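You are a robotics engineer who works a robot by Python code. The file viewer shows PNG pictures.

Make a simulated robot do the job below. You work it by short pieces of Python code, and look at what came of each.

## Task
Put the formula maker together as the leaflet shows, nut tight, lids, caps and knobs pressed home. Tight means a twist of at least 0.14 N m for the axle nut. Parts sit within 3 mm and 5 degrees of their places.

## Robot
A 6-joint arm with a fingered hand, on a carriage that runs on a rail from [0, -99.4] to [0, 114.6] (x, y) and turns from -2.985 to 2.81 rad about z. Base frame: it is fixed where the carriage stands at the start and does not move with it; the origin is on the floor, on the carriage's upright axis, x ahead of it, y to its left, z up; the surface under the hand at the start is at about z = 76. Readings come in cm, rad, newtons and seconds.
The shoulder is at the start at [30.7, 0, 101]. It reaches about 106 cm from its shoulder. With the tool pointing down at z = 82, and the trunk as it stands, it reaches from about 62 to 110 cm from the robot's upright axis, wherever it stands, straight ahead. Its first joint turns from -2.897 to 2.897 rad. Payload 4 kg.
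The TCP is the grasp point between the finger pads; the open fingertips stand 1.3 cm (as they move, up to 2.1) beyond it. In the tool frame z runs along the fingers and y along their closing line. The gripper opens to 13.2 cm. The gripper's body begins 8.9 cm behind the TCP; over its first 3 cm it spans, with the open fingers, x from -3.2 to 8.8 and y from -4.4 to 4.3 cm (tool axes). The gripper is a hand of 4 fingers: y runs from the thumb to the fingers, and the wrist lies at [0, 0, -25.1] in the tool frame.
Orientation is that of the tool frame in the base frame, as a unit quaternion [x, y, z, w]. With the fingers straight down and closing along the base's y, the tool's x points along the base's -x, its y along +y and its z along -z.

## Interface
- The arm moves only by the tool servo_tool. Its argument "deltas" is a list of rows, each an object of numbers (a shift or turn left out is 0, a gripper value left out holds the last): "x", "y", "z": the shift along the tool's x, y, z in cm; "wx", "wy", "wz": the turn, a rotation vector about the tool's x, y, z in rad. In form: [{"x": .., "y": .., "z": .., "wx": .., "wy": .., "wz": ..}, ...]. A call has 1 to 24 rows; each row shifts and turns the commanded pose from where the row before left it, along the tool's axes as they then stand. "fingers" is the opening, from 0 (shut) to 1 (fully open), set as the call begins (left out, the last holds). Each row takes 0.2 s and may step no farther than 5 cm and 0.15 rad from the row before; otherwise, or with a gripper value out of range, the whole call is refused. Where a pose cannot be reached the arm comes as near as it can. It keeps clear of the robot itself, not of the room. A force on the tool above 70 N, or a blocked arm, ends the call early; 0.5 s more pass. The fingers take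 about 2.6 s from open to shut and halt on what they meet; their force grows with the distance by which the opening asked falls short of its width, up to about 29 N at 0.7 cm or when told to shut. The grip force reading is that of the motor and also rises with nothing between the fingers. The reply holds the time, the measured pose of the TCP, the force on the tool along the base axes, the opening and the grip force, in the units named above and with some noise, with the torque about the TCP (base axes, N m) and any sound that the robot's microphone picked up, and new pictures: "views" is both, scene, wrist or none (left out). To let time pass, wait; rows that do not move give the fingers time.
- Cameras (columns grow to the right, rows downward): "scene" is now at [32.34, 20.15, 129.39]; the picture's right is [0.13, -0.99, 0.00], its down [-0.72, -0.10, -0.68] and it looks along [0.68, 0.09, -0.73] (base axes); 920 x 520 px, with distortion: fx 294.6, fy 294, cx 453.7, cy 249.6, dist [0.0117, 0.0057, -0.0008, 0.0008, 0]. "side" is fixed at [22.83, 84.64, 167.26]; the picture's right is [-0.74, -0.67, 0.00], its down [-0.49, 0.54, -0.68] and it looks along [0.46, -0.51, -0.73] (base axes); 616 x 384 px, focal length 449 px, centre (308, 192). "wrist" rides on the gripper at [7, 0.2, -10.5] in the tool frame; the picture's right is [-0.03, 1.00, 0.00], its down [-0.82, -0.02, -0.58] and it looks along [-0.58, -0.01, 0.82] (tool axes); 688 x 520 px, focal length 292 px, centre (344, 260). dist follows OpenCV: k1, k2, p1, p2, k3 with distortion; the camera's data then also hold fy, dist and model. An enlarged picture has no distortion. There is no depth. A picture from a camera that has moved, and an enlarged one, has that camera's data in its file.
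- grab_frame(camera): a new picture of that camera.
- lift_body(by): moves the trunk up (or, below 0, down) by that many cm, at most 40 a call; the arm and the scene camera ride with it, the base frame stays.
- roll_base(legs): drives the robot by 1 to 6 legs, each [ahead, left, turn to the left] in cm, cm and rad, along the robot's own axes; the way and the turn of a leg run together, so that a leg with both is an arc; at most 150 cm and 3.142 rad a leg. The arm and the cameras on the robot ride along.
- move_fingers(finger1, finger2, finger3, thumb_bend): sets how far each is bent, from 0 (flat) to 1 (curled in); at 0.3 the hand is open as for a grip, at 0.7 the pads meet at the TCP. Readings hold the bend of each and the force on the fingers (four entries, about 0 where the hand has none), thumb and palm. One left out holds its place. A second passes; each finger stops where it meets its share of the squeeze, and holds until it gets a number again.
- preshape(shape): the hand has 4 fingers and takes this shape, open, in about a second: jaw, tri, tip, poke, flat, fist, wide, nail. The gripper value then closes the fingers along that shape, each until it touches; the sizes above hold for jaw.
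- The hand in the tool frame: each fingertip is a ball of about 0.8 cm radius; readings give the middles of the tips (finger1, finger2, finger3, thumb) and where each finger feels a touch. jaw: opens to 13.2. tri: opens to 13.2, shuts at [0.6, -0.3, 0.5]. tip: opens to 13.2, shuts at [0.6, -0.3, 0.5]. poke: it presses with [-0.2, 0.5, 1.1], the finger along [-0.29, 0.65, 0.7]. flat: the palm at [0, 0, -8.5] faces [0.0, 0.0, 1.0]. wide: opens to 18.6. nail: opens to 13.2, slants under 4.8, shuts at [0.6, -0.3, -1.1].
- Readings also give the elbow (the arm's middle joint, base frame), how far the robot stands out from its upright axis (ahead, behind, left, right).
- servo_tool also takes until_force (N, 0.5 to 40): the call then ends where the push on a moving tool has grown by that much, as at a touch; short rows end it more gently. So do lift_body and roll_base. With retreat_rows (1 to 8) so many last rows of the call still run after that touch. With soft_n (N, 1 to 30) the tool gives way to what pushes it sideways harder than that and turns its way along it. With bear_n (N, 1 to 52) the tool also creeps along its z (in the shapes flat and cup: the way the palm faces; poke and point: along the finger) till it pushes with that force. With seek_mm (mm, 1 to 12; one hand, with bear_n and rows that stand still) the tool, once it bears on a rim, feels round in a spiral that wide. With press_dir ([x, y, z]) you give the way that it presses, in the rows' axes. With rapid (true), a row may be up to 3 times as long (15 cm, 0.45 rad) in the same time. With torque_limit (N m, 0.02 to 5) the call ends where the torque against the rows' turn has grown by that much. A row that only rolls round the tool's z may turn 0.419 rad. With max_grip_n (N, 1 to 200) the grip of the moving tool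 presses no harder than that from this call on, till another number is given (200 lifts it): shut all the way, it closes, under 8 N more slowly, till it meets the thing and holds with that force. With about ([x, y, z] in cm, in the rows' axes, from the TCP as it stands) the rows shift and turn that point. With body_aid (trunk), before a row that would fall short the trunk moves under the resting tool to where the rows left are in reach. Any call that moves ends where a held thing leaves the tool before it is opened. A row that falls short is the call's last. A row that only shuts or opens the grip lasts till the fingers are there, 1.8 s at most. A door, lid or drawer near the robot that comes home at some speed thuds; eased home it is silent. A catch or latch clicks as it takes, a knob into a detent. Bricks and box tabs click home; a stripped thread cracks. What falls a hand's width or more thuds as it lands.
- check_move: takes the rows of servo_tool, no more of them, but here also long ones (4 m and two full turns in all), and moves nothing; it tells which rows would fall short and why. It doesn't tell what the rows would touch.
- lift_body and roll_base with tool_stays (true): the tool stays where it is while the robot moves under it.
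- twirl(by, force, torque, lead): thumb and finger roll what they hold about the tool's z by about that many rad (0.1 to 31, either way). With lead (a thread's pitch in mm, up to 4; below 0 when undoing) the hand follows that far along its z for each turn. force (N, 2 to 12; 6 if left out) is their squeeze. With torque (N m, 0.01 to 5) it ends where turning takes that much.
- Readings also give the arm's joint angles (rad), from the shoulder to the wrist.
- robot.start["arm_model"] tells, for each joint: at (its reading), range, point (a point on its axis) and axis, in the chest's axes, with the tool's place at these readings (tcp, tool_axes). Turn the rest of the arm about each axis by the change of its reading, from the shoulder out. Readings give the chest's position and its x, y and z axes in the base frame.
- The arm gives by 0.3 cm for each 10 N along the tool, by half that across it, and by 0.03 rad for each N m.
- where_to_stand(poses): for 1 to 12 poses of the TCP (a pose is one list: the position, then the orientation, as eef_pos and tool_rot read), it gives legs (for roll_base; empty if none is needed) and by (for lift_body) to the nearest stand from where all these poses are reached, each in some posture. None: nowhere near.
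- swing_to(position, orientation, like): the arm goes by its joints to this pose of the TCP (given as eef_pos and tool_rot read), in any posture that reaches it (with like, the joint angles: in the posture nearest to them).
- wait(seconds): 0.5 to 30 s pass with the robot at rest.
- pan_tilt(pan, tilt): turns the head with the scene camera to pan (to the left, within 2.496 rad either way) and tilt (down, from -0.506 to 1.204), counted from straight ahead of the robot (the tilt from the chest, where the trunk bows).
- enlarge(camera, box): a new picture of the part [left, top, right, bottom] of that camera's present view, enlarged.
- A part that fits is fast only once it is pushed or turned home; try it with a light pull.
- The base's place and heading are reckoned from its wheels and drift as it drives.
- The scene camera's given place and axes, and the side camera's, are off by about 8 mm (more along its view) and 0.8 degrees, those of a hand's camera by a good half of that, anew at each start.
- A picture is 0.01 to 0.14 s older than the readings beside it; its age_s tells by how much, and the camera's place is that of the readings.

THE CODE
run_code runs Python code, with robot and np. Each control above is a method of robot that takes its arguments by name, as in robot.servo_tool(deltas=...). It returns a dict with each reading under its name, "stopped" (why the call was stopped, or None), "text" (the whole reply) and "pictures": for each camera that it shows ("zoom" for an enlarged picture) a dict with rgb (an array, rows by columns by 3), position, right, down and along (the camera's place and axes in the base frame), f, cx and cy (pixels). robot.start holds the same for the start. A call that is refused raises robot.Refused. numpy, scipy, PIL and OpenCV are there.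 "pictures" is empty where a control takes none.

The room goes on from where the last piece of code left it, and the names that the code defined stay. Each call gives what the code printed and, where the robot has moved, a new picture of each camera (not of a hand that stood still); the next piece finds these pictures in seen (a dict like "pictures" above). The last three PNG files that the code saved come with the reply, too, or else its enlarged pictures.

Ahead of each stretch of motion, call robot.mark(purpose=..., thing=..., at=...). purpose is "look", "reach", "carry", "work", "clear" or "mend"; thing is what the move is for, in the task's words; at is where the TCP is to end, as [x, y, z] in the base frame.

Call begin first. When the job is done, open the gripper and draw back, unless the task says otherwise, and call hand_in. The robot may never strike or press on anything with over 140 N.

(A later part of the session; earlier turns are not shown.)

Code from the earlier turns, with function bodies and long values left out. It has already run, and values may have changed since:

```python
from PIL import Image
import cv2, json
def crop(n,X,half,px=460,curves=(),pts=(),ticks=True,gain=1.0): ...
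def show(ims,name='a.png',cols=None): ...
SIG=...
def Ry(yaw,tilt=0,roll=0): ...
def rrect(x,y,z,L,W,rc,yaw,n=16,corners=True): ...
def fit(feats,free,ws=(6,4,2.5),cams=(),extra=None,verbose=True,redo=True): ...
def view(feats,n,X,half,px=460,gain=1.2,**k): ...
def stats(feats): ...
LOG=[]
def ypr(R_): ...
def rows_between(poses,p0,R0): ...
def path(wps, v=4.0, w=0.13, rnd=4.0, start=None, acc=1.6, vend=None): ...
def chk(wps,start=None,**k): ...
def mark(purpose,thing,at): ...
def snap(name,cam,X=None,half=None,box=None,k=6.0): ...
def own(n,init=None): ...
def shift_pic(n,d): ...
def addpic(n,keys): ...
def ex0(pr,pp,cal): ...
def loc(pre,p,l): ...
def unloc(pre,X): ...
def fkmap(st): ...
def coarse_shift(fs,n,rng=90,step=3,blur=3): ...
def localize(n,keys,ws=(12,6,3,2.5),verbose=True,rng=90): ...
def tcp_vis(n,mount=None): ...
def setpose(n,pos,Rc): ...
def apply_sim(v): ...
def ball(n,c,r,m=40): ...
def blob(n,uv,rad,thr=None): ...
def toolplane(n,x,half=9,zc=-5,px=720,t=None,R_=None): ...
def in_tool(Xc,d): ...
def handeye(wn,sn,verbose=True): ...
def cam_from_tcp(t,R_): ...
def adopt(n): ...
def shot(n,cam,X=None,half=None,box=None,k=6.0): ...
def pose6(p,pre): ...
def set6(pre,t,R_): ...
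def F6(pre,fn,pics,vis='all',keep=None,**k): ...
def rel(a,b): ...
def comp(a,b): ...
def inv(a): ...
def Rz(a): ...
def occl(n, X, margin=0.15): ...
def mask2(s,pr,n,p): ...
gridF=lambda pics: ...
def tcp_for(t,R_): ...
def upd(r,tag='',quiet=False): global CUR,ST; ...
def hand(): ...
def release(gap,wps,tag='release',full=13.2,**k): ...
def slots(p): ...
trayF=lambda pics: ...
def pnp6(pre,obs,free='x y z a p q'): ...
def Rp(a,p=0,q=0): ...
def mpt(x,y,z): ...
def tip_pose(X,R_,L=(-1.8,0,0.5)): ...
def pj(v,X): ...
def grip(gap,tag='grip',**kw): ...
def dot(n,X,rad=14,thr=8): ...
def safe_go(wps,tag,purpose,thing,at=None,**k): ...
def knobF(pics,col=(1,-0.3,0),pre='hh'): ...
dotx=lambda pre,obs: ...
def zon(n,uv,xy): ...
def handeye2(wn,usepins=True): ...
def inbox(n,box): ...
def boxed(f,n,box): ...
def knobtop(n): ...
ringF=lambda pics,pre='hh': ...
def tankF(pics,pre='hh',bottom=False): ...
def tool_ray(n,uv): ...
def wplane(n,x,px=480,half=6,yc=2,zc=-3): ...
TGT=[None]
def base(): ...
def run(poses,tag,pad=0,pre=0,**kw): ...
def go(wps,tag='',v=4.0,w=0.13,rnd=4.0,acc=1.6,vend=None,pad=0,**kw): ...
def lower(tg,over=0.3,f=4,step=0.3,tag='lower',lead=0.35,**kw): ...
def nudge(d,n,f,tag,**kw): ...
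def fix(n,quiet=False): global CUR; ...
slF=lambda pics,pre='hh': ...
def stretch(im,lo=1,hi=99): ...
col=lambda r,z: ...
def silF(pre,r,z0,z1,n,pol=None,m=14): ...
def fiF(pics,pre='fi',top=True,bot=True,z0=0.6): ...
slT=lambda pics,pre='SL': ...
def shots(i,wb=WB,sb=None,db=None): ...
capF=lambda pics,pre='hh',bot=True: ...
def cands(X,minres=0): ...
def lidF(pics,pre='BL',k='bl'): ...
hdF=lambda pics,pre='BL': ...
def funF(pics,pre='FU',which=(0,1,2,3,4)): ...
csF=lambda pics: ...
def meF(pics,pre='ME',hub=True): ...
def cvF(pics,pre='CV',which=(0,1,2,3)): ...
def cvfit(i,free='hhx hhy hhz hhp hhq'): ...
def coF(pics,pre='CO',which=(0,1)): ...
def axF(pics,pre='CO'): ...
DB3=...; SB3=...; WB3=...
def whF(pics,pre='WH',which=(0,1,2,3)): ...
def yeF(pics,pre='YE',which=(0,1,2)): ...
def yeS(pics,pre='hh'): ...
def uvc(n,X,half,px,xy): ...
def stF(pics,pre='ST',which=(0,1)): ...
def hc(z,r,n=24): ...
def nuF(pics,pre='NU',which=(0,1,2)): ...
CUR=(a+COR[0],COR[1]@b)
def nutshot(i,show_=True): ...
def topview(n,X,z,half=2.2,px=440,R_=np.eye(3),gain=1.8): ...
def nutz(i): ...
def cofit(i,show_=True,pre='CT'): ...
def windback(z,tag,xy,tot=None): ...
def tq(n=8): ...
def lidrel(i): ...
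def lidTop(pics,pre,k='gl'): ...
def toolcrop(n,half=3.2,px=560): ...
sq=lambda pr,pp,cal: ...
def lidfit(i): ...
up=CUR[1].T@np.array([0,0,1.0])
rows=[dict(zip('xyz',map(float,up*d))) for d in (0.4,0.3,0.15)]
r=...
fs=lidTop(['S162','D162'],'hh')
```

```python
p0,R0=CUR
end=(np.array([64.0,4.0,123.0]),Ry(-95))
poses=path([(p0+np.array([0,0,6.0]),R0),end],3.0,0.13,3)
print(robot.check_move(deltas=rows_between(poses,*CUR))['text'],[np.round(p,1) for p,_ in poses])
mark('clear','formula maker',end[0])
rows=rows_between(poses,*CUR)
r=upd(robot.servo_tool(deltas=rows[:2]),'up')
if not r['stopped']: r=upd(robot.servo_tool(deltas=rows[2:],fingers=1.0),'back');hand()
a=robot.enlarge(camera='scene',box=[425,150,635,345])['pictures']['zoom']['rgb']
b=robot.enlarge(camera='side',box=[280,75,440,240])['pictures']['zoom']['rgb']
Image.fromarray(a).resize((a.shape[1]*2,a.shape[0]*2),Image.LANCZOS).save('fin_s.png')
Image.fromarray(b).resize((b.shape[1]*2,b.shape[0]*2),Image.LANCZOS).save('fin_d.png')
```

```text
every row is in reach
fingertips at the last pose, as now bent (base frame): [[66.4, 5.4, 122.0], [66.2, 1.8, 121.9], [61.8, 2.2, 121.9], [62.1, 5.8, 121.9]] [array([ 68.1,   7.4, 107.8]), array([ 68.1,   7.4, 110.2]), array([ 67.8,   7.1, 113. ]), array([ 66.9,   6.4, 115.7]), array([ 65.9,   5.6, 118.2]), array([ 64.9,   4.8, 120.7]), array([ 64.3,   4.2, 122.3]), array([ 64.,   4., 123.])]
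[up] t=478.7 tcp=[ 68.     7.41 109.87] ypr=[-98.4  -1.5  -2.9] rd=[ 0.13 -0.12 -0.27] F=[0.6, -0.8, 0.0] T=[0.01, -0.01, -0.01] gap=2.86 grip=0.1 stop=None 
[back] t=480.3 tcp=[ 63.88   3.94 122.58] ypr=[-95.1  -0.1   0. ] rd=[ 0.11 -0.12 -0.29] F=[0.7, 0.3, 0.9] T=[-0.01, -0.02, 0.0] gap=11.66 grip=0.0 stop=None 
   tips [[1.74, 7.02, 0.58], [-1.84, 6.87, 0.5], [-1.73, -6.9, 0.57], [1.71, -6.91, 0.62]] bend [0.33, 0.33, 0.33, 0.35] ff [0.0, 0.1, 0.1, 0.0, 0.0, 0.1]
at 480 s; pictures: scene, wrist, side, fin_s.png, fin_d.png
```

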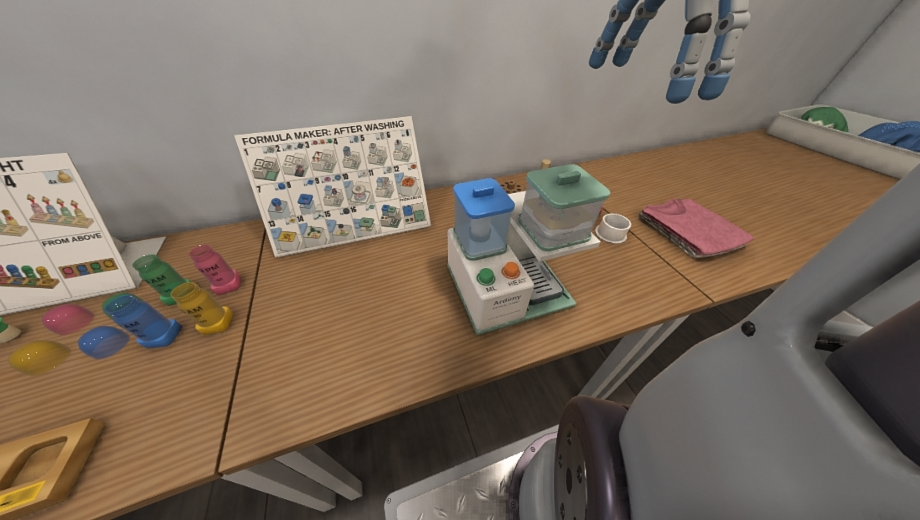

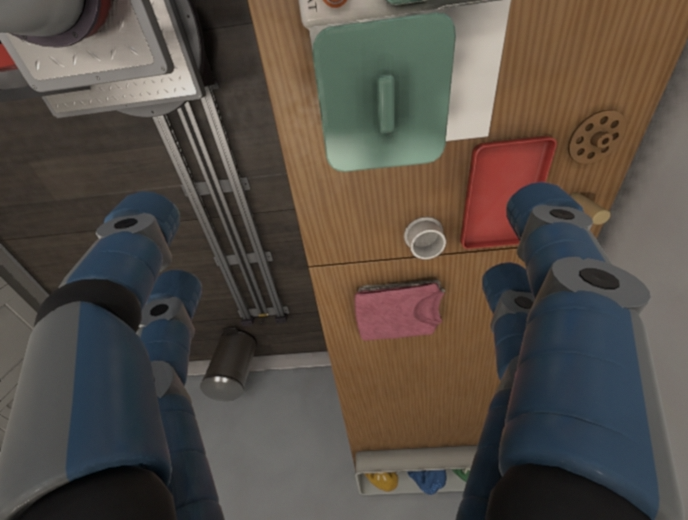

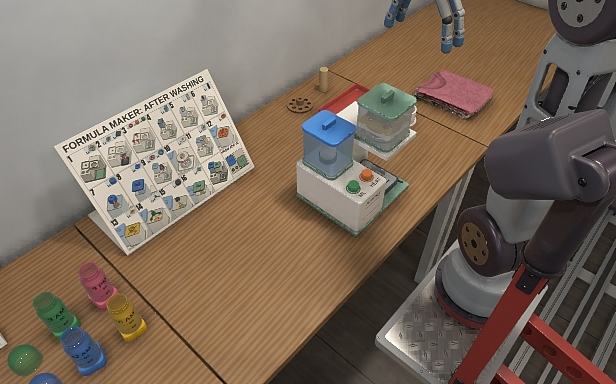

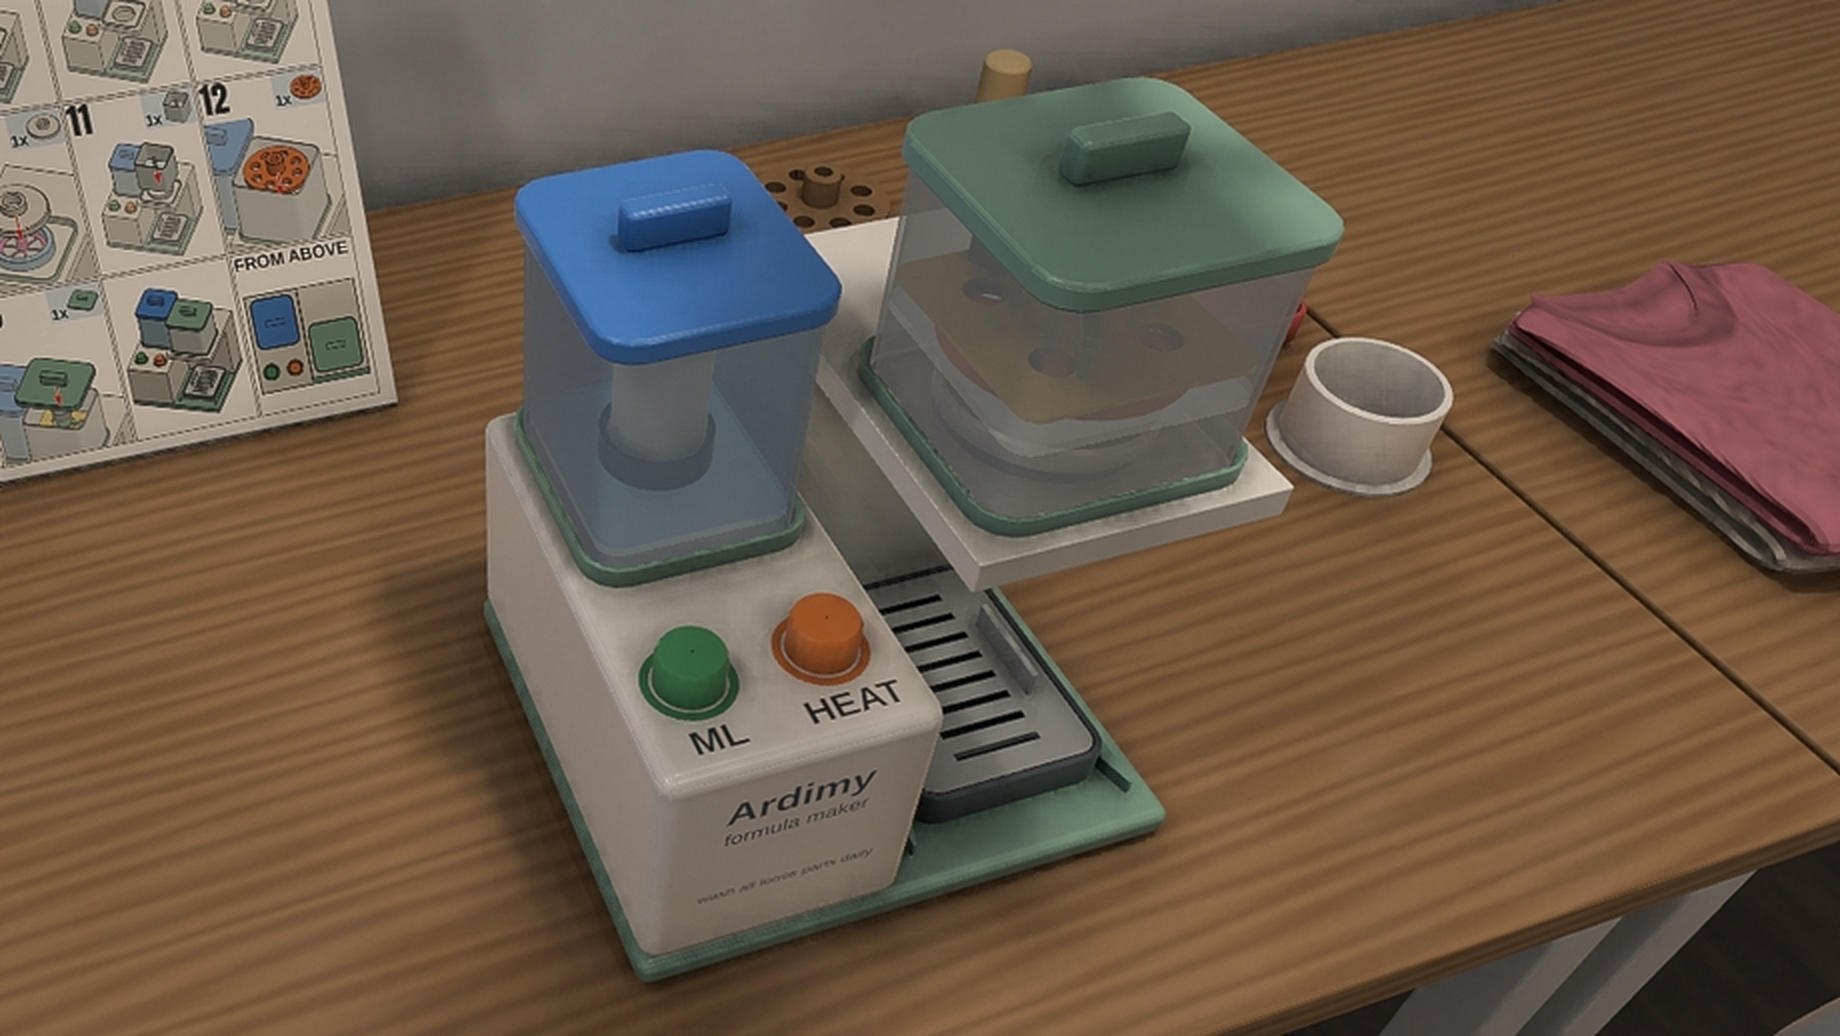

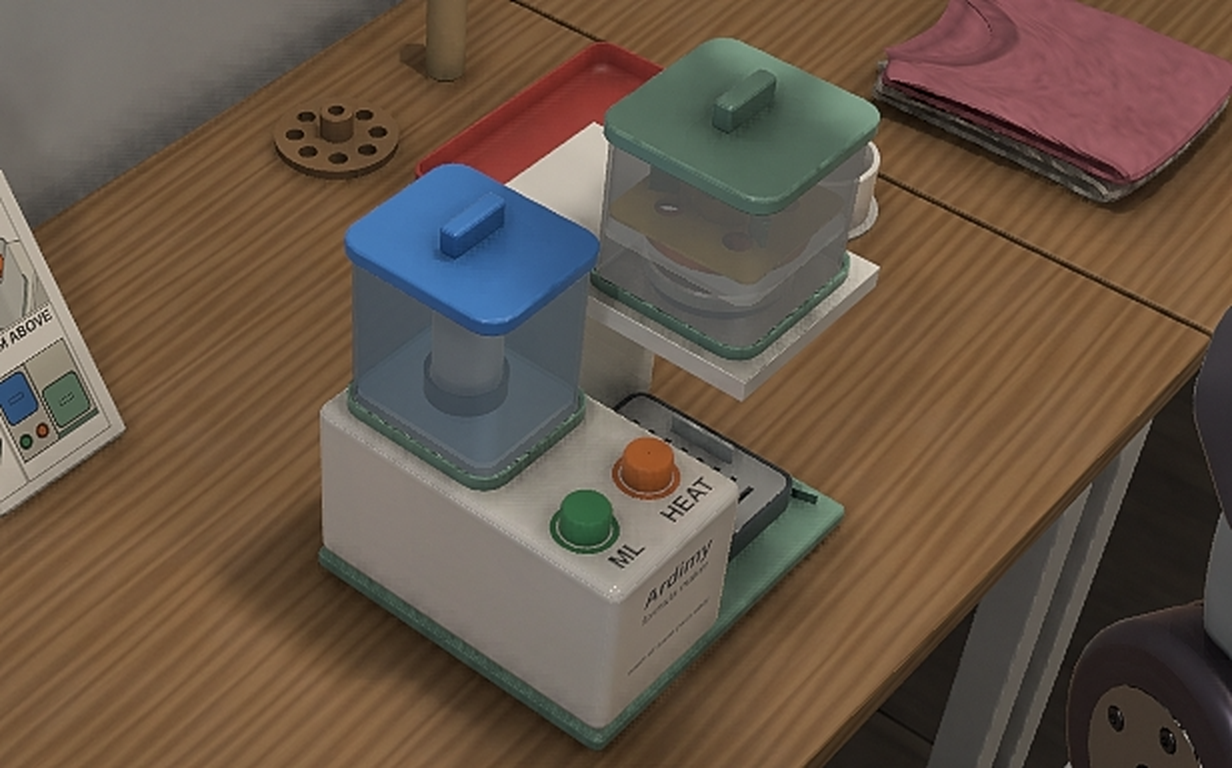

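```python
shot('S163','scene',box=SB3);shot('D163','side',box=DB3);SIG['D163']=SIG['D47']
fs=lidTop(['S163','D163'],'hh')
for f in fs: f.pol=(1,-1,0)
fit(fs,'hhx hhy hhz hha hhp hhq',ws=(8,5,3));stats(fs)
print([(l['tag'],l['clock'],[x for x in l['text'].split('\n') if x.startswith('heard')]) for l in LOG if 'heard' in l['text']])
print('max force',max(np.linalg.norm(l['contact_force']) for l in LOG))
a=robot.start['pictures']['side']['rgb'];b=robot.grab_frame(camera='side')['pictures']['side']['rgb']
d=np.clip(np.abs(cv2.GaussianBlur(a,(0,0),1).astype(int)-cv2.GaussianBlur(b,(0,0),1)).max(2)*4,0,255).astype(np.uint8)
show([a,b,np.dstack([d]*3)],name='cmp.png')
fb=[F6('hh',lambda p:rrect(0,0,95.52-104.61,p.coL,p.coW,p.corc,0,n=20),['S163','D163'],'near')]
show([view(fs+fb,n,[67.8,7,101],9,px=760) for n in ['S163','D163']])
```

```text
hhx=67.74(0.03) hhy=6.98(0.03) hhz=104.63(0.03) hha=-0.56(0.17) hhp=0.09(0.09) hhq=0.10(0.09)
0 S163:68/0.1 D163:68/0.1 | 1 S163:67/0.1 D163:67/0.1 | 
[('lower', 64.1, ['heard: snap']), ('lower', 82.2, ['heard: snap']), ('press', 177.8, ['heard: snap']), ('press2', 192.6, ['heard: snap']), ('press', 241.9, ['heard: snap']), ('press2', 474.6, ['heard: snap'])]
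max force 24.410858239726025
at 480 s; pictures: cmp.png, a.png
```

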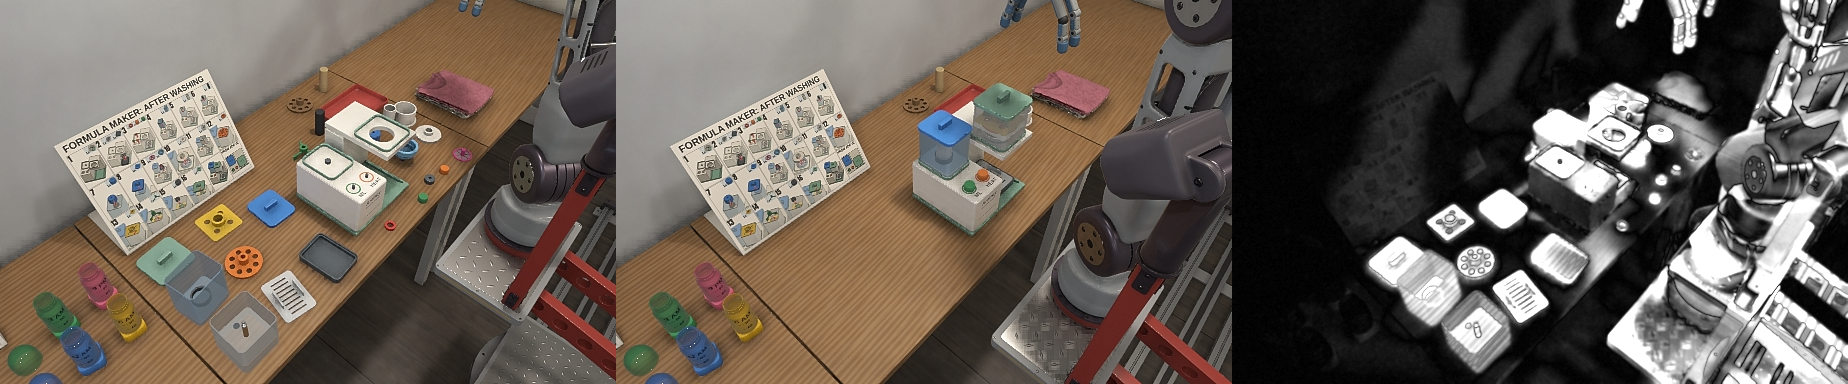

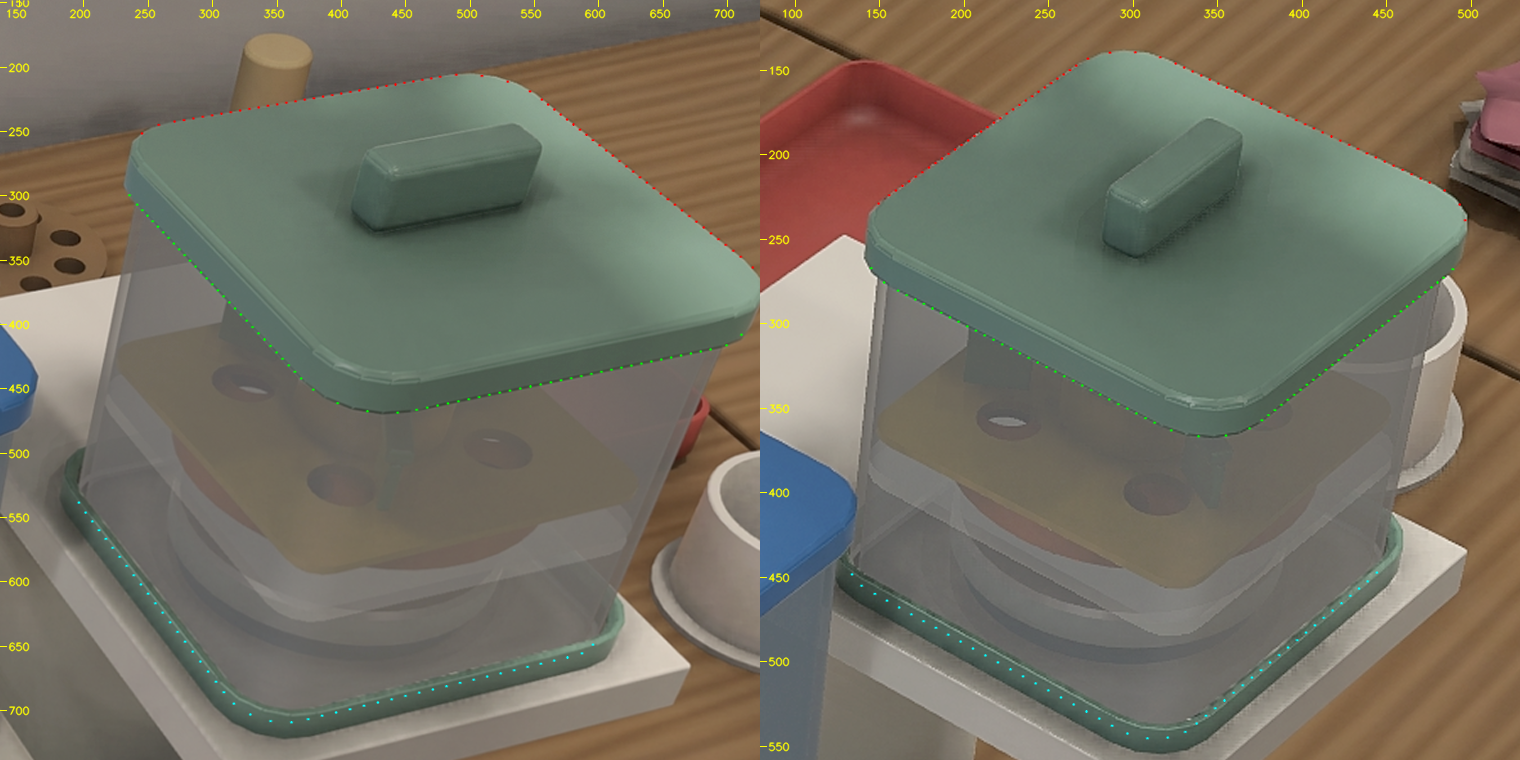

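Request:
hand_in()

```text
Handed in.
```

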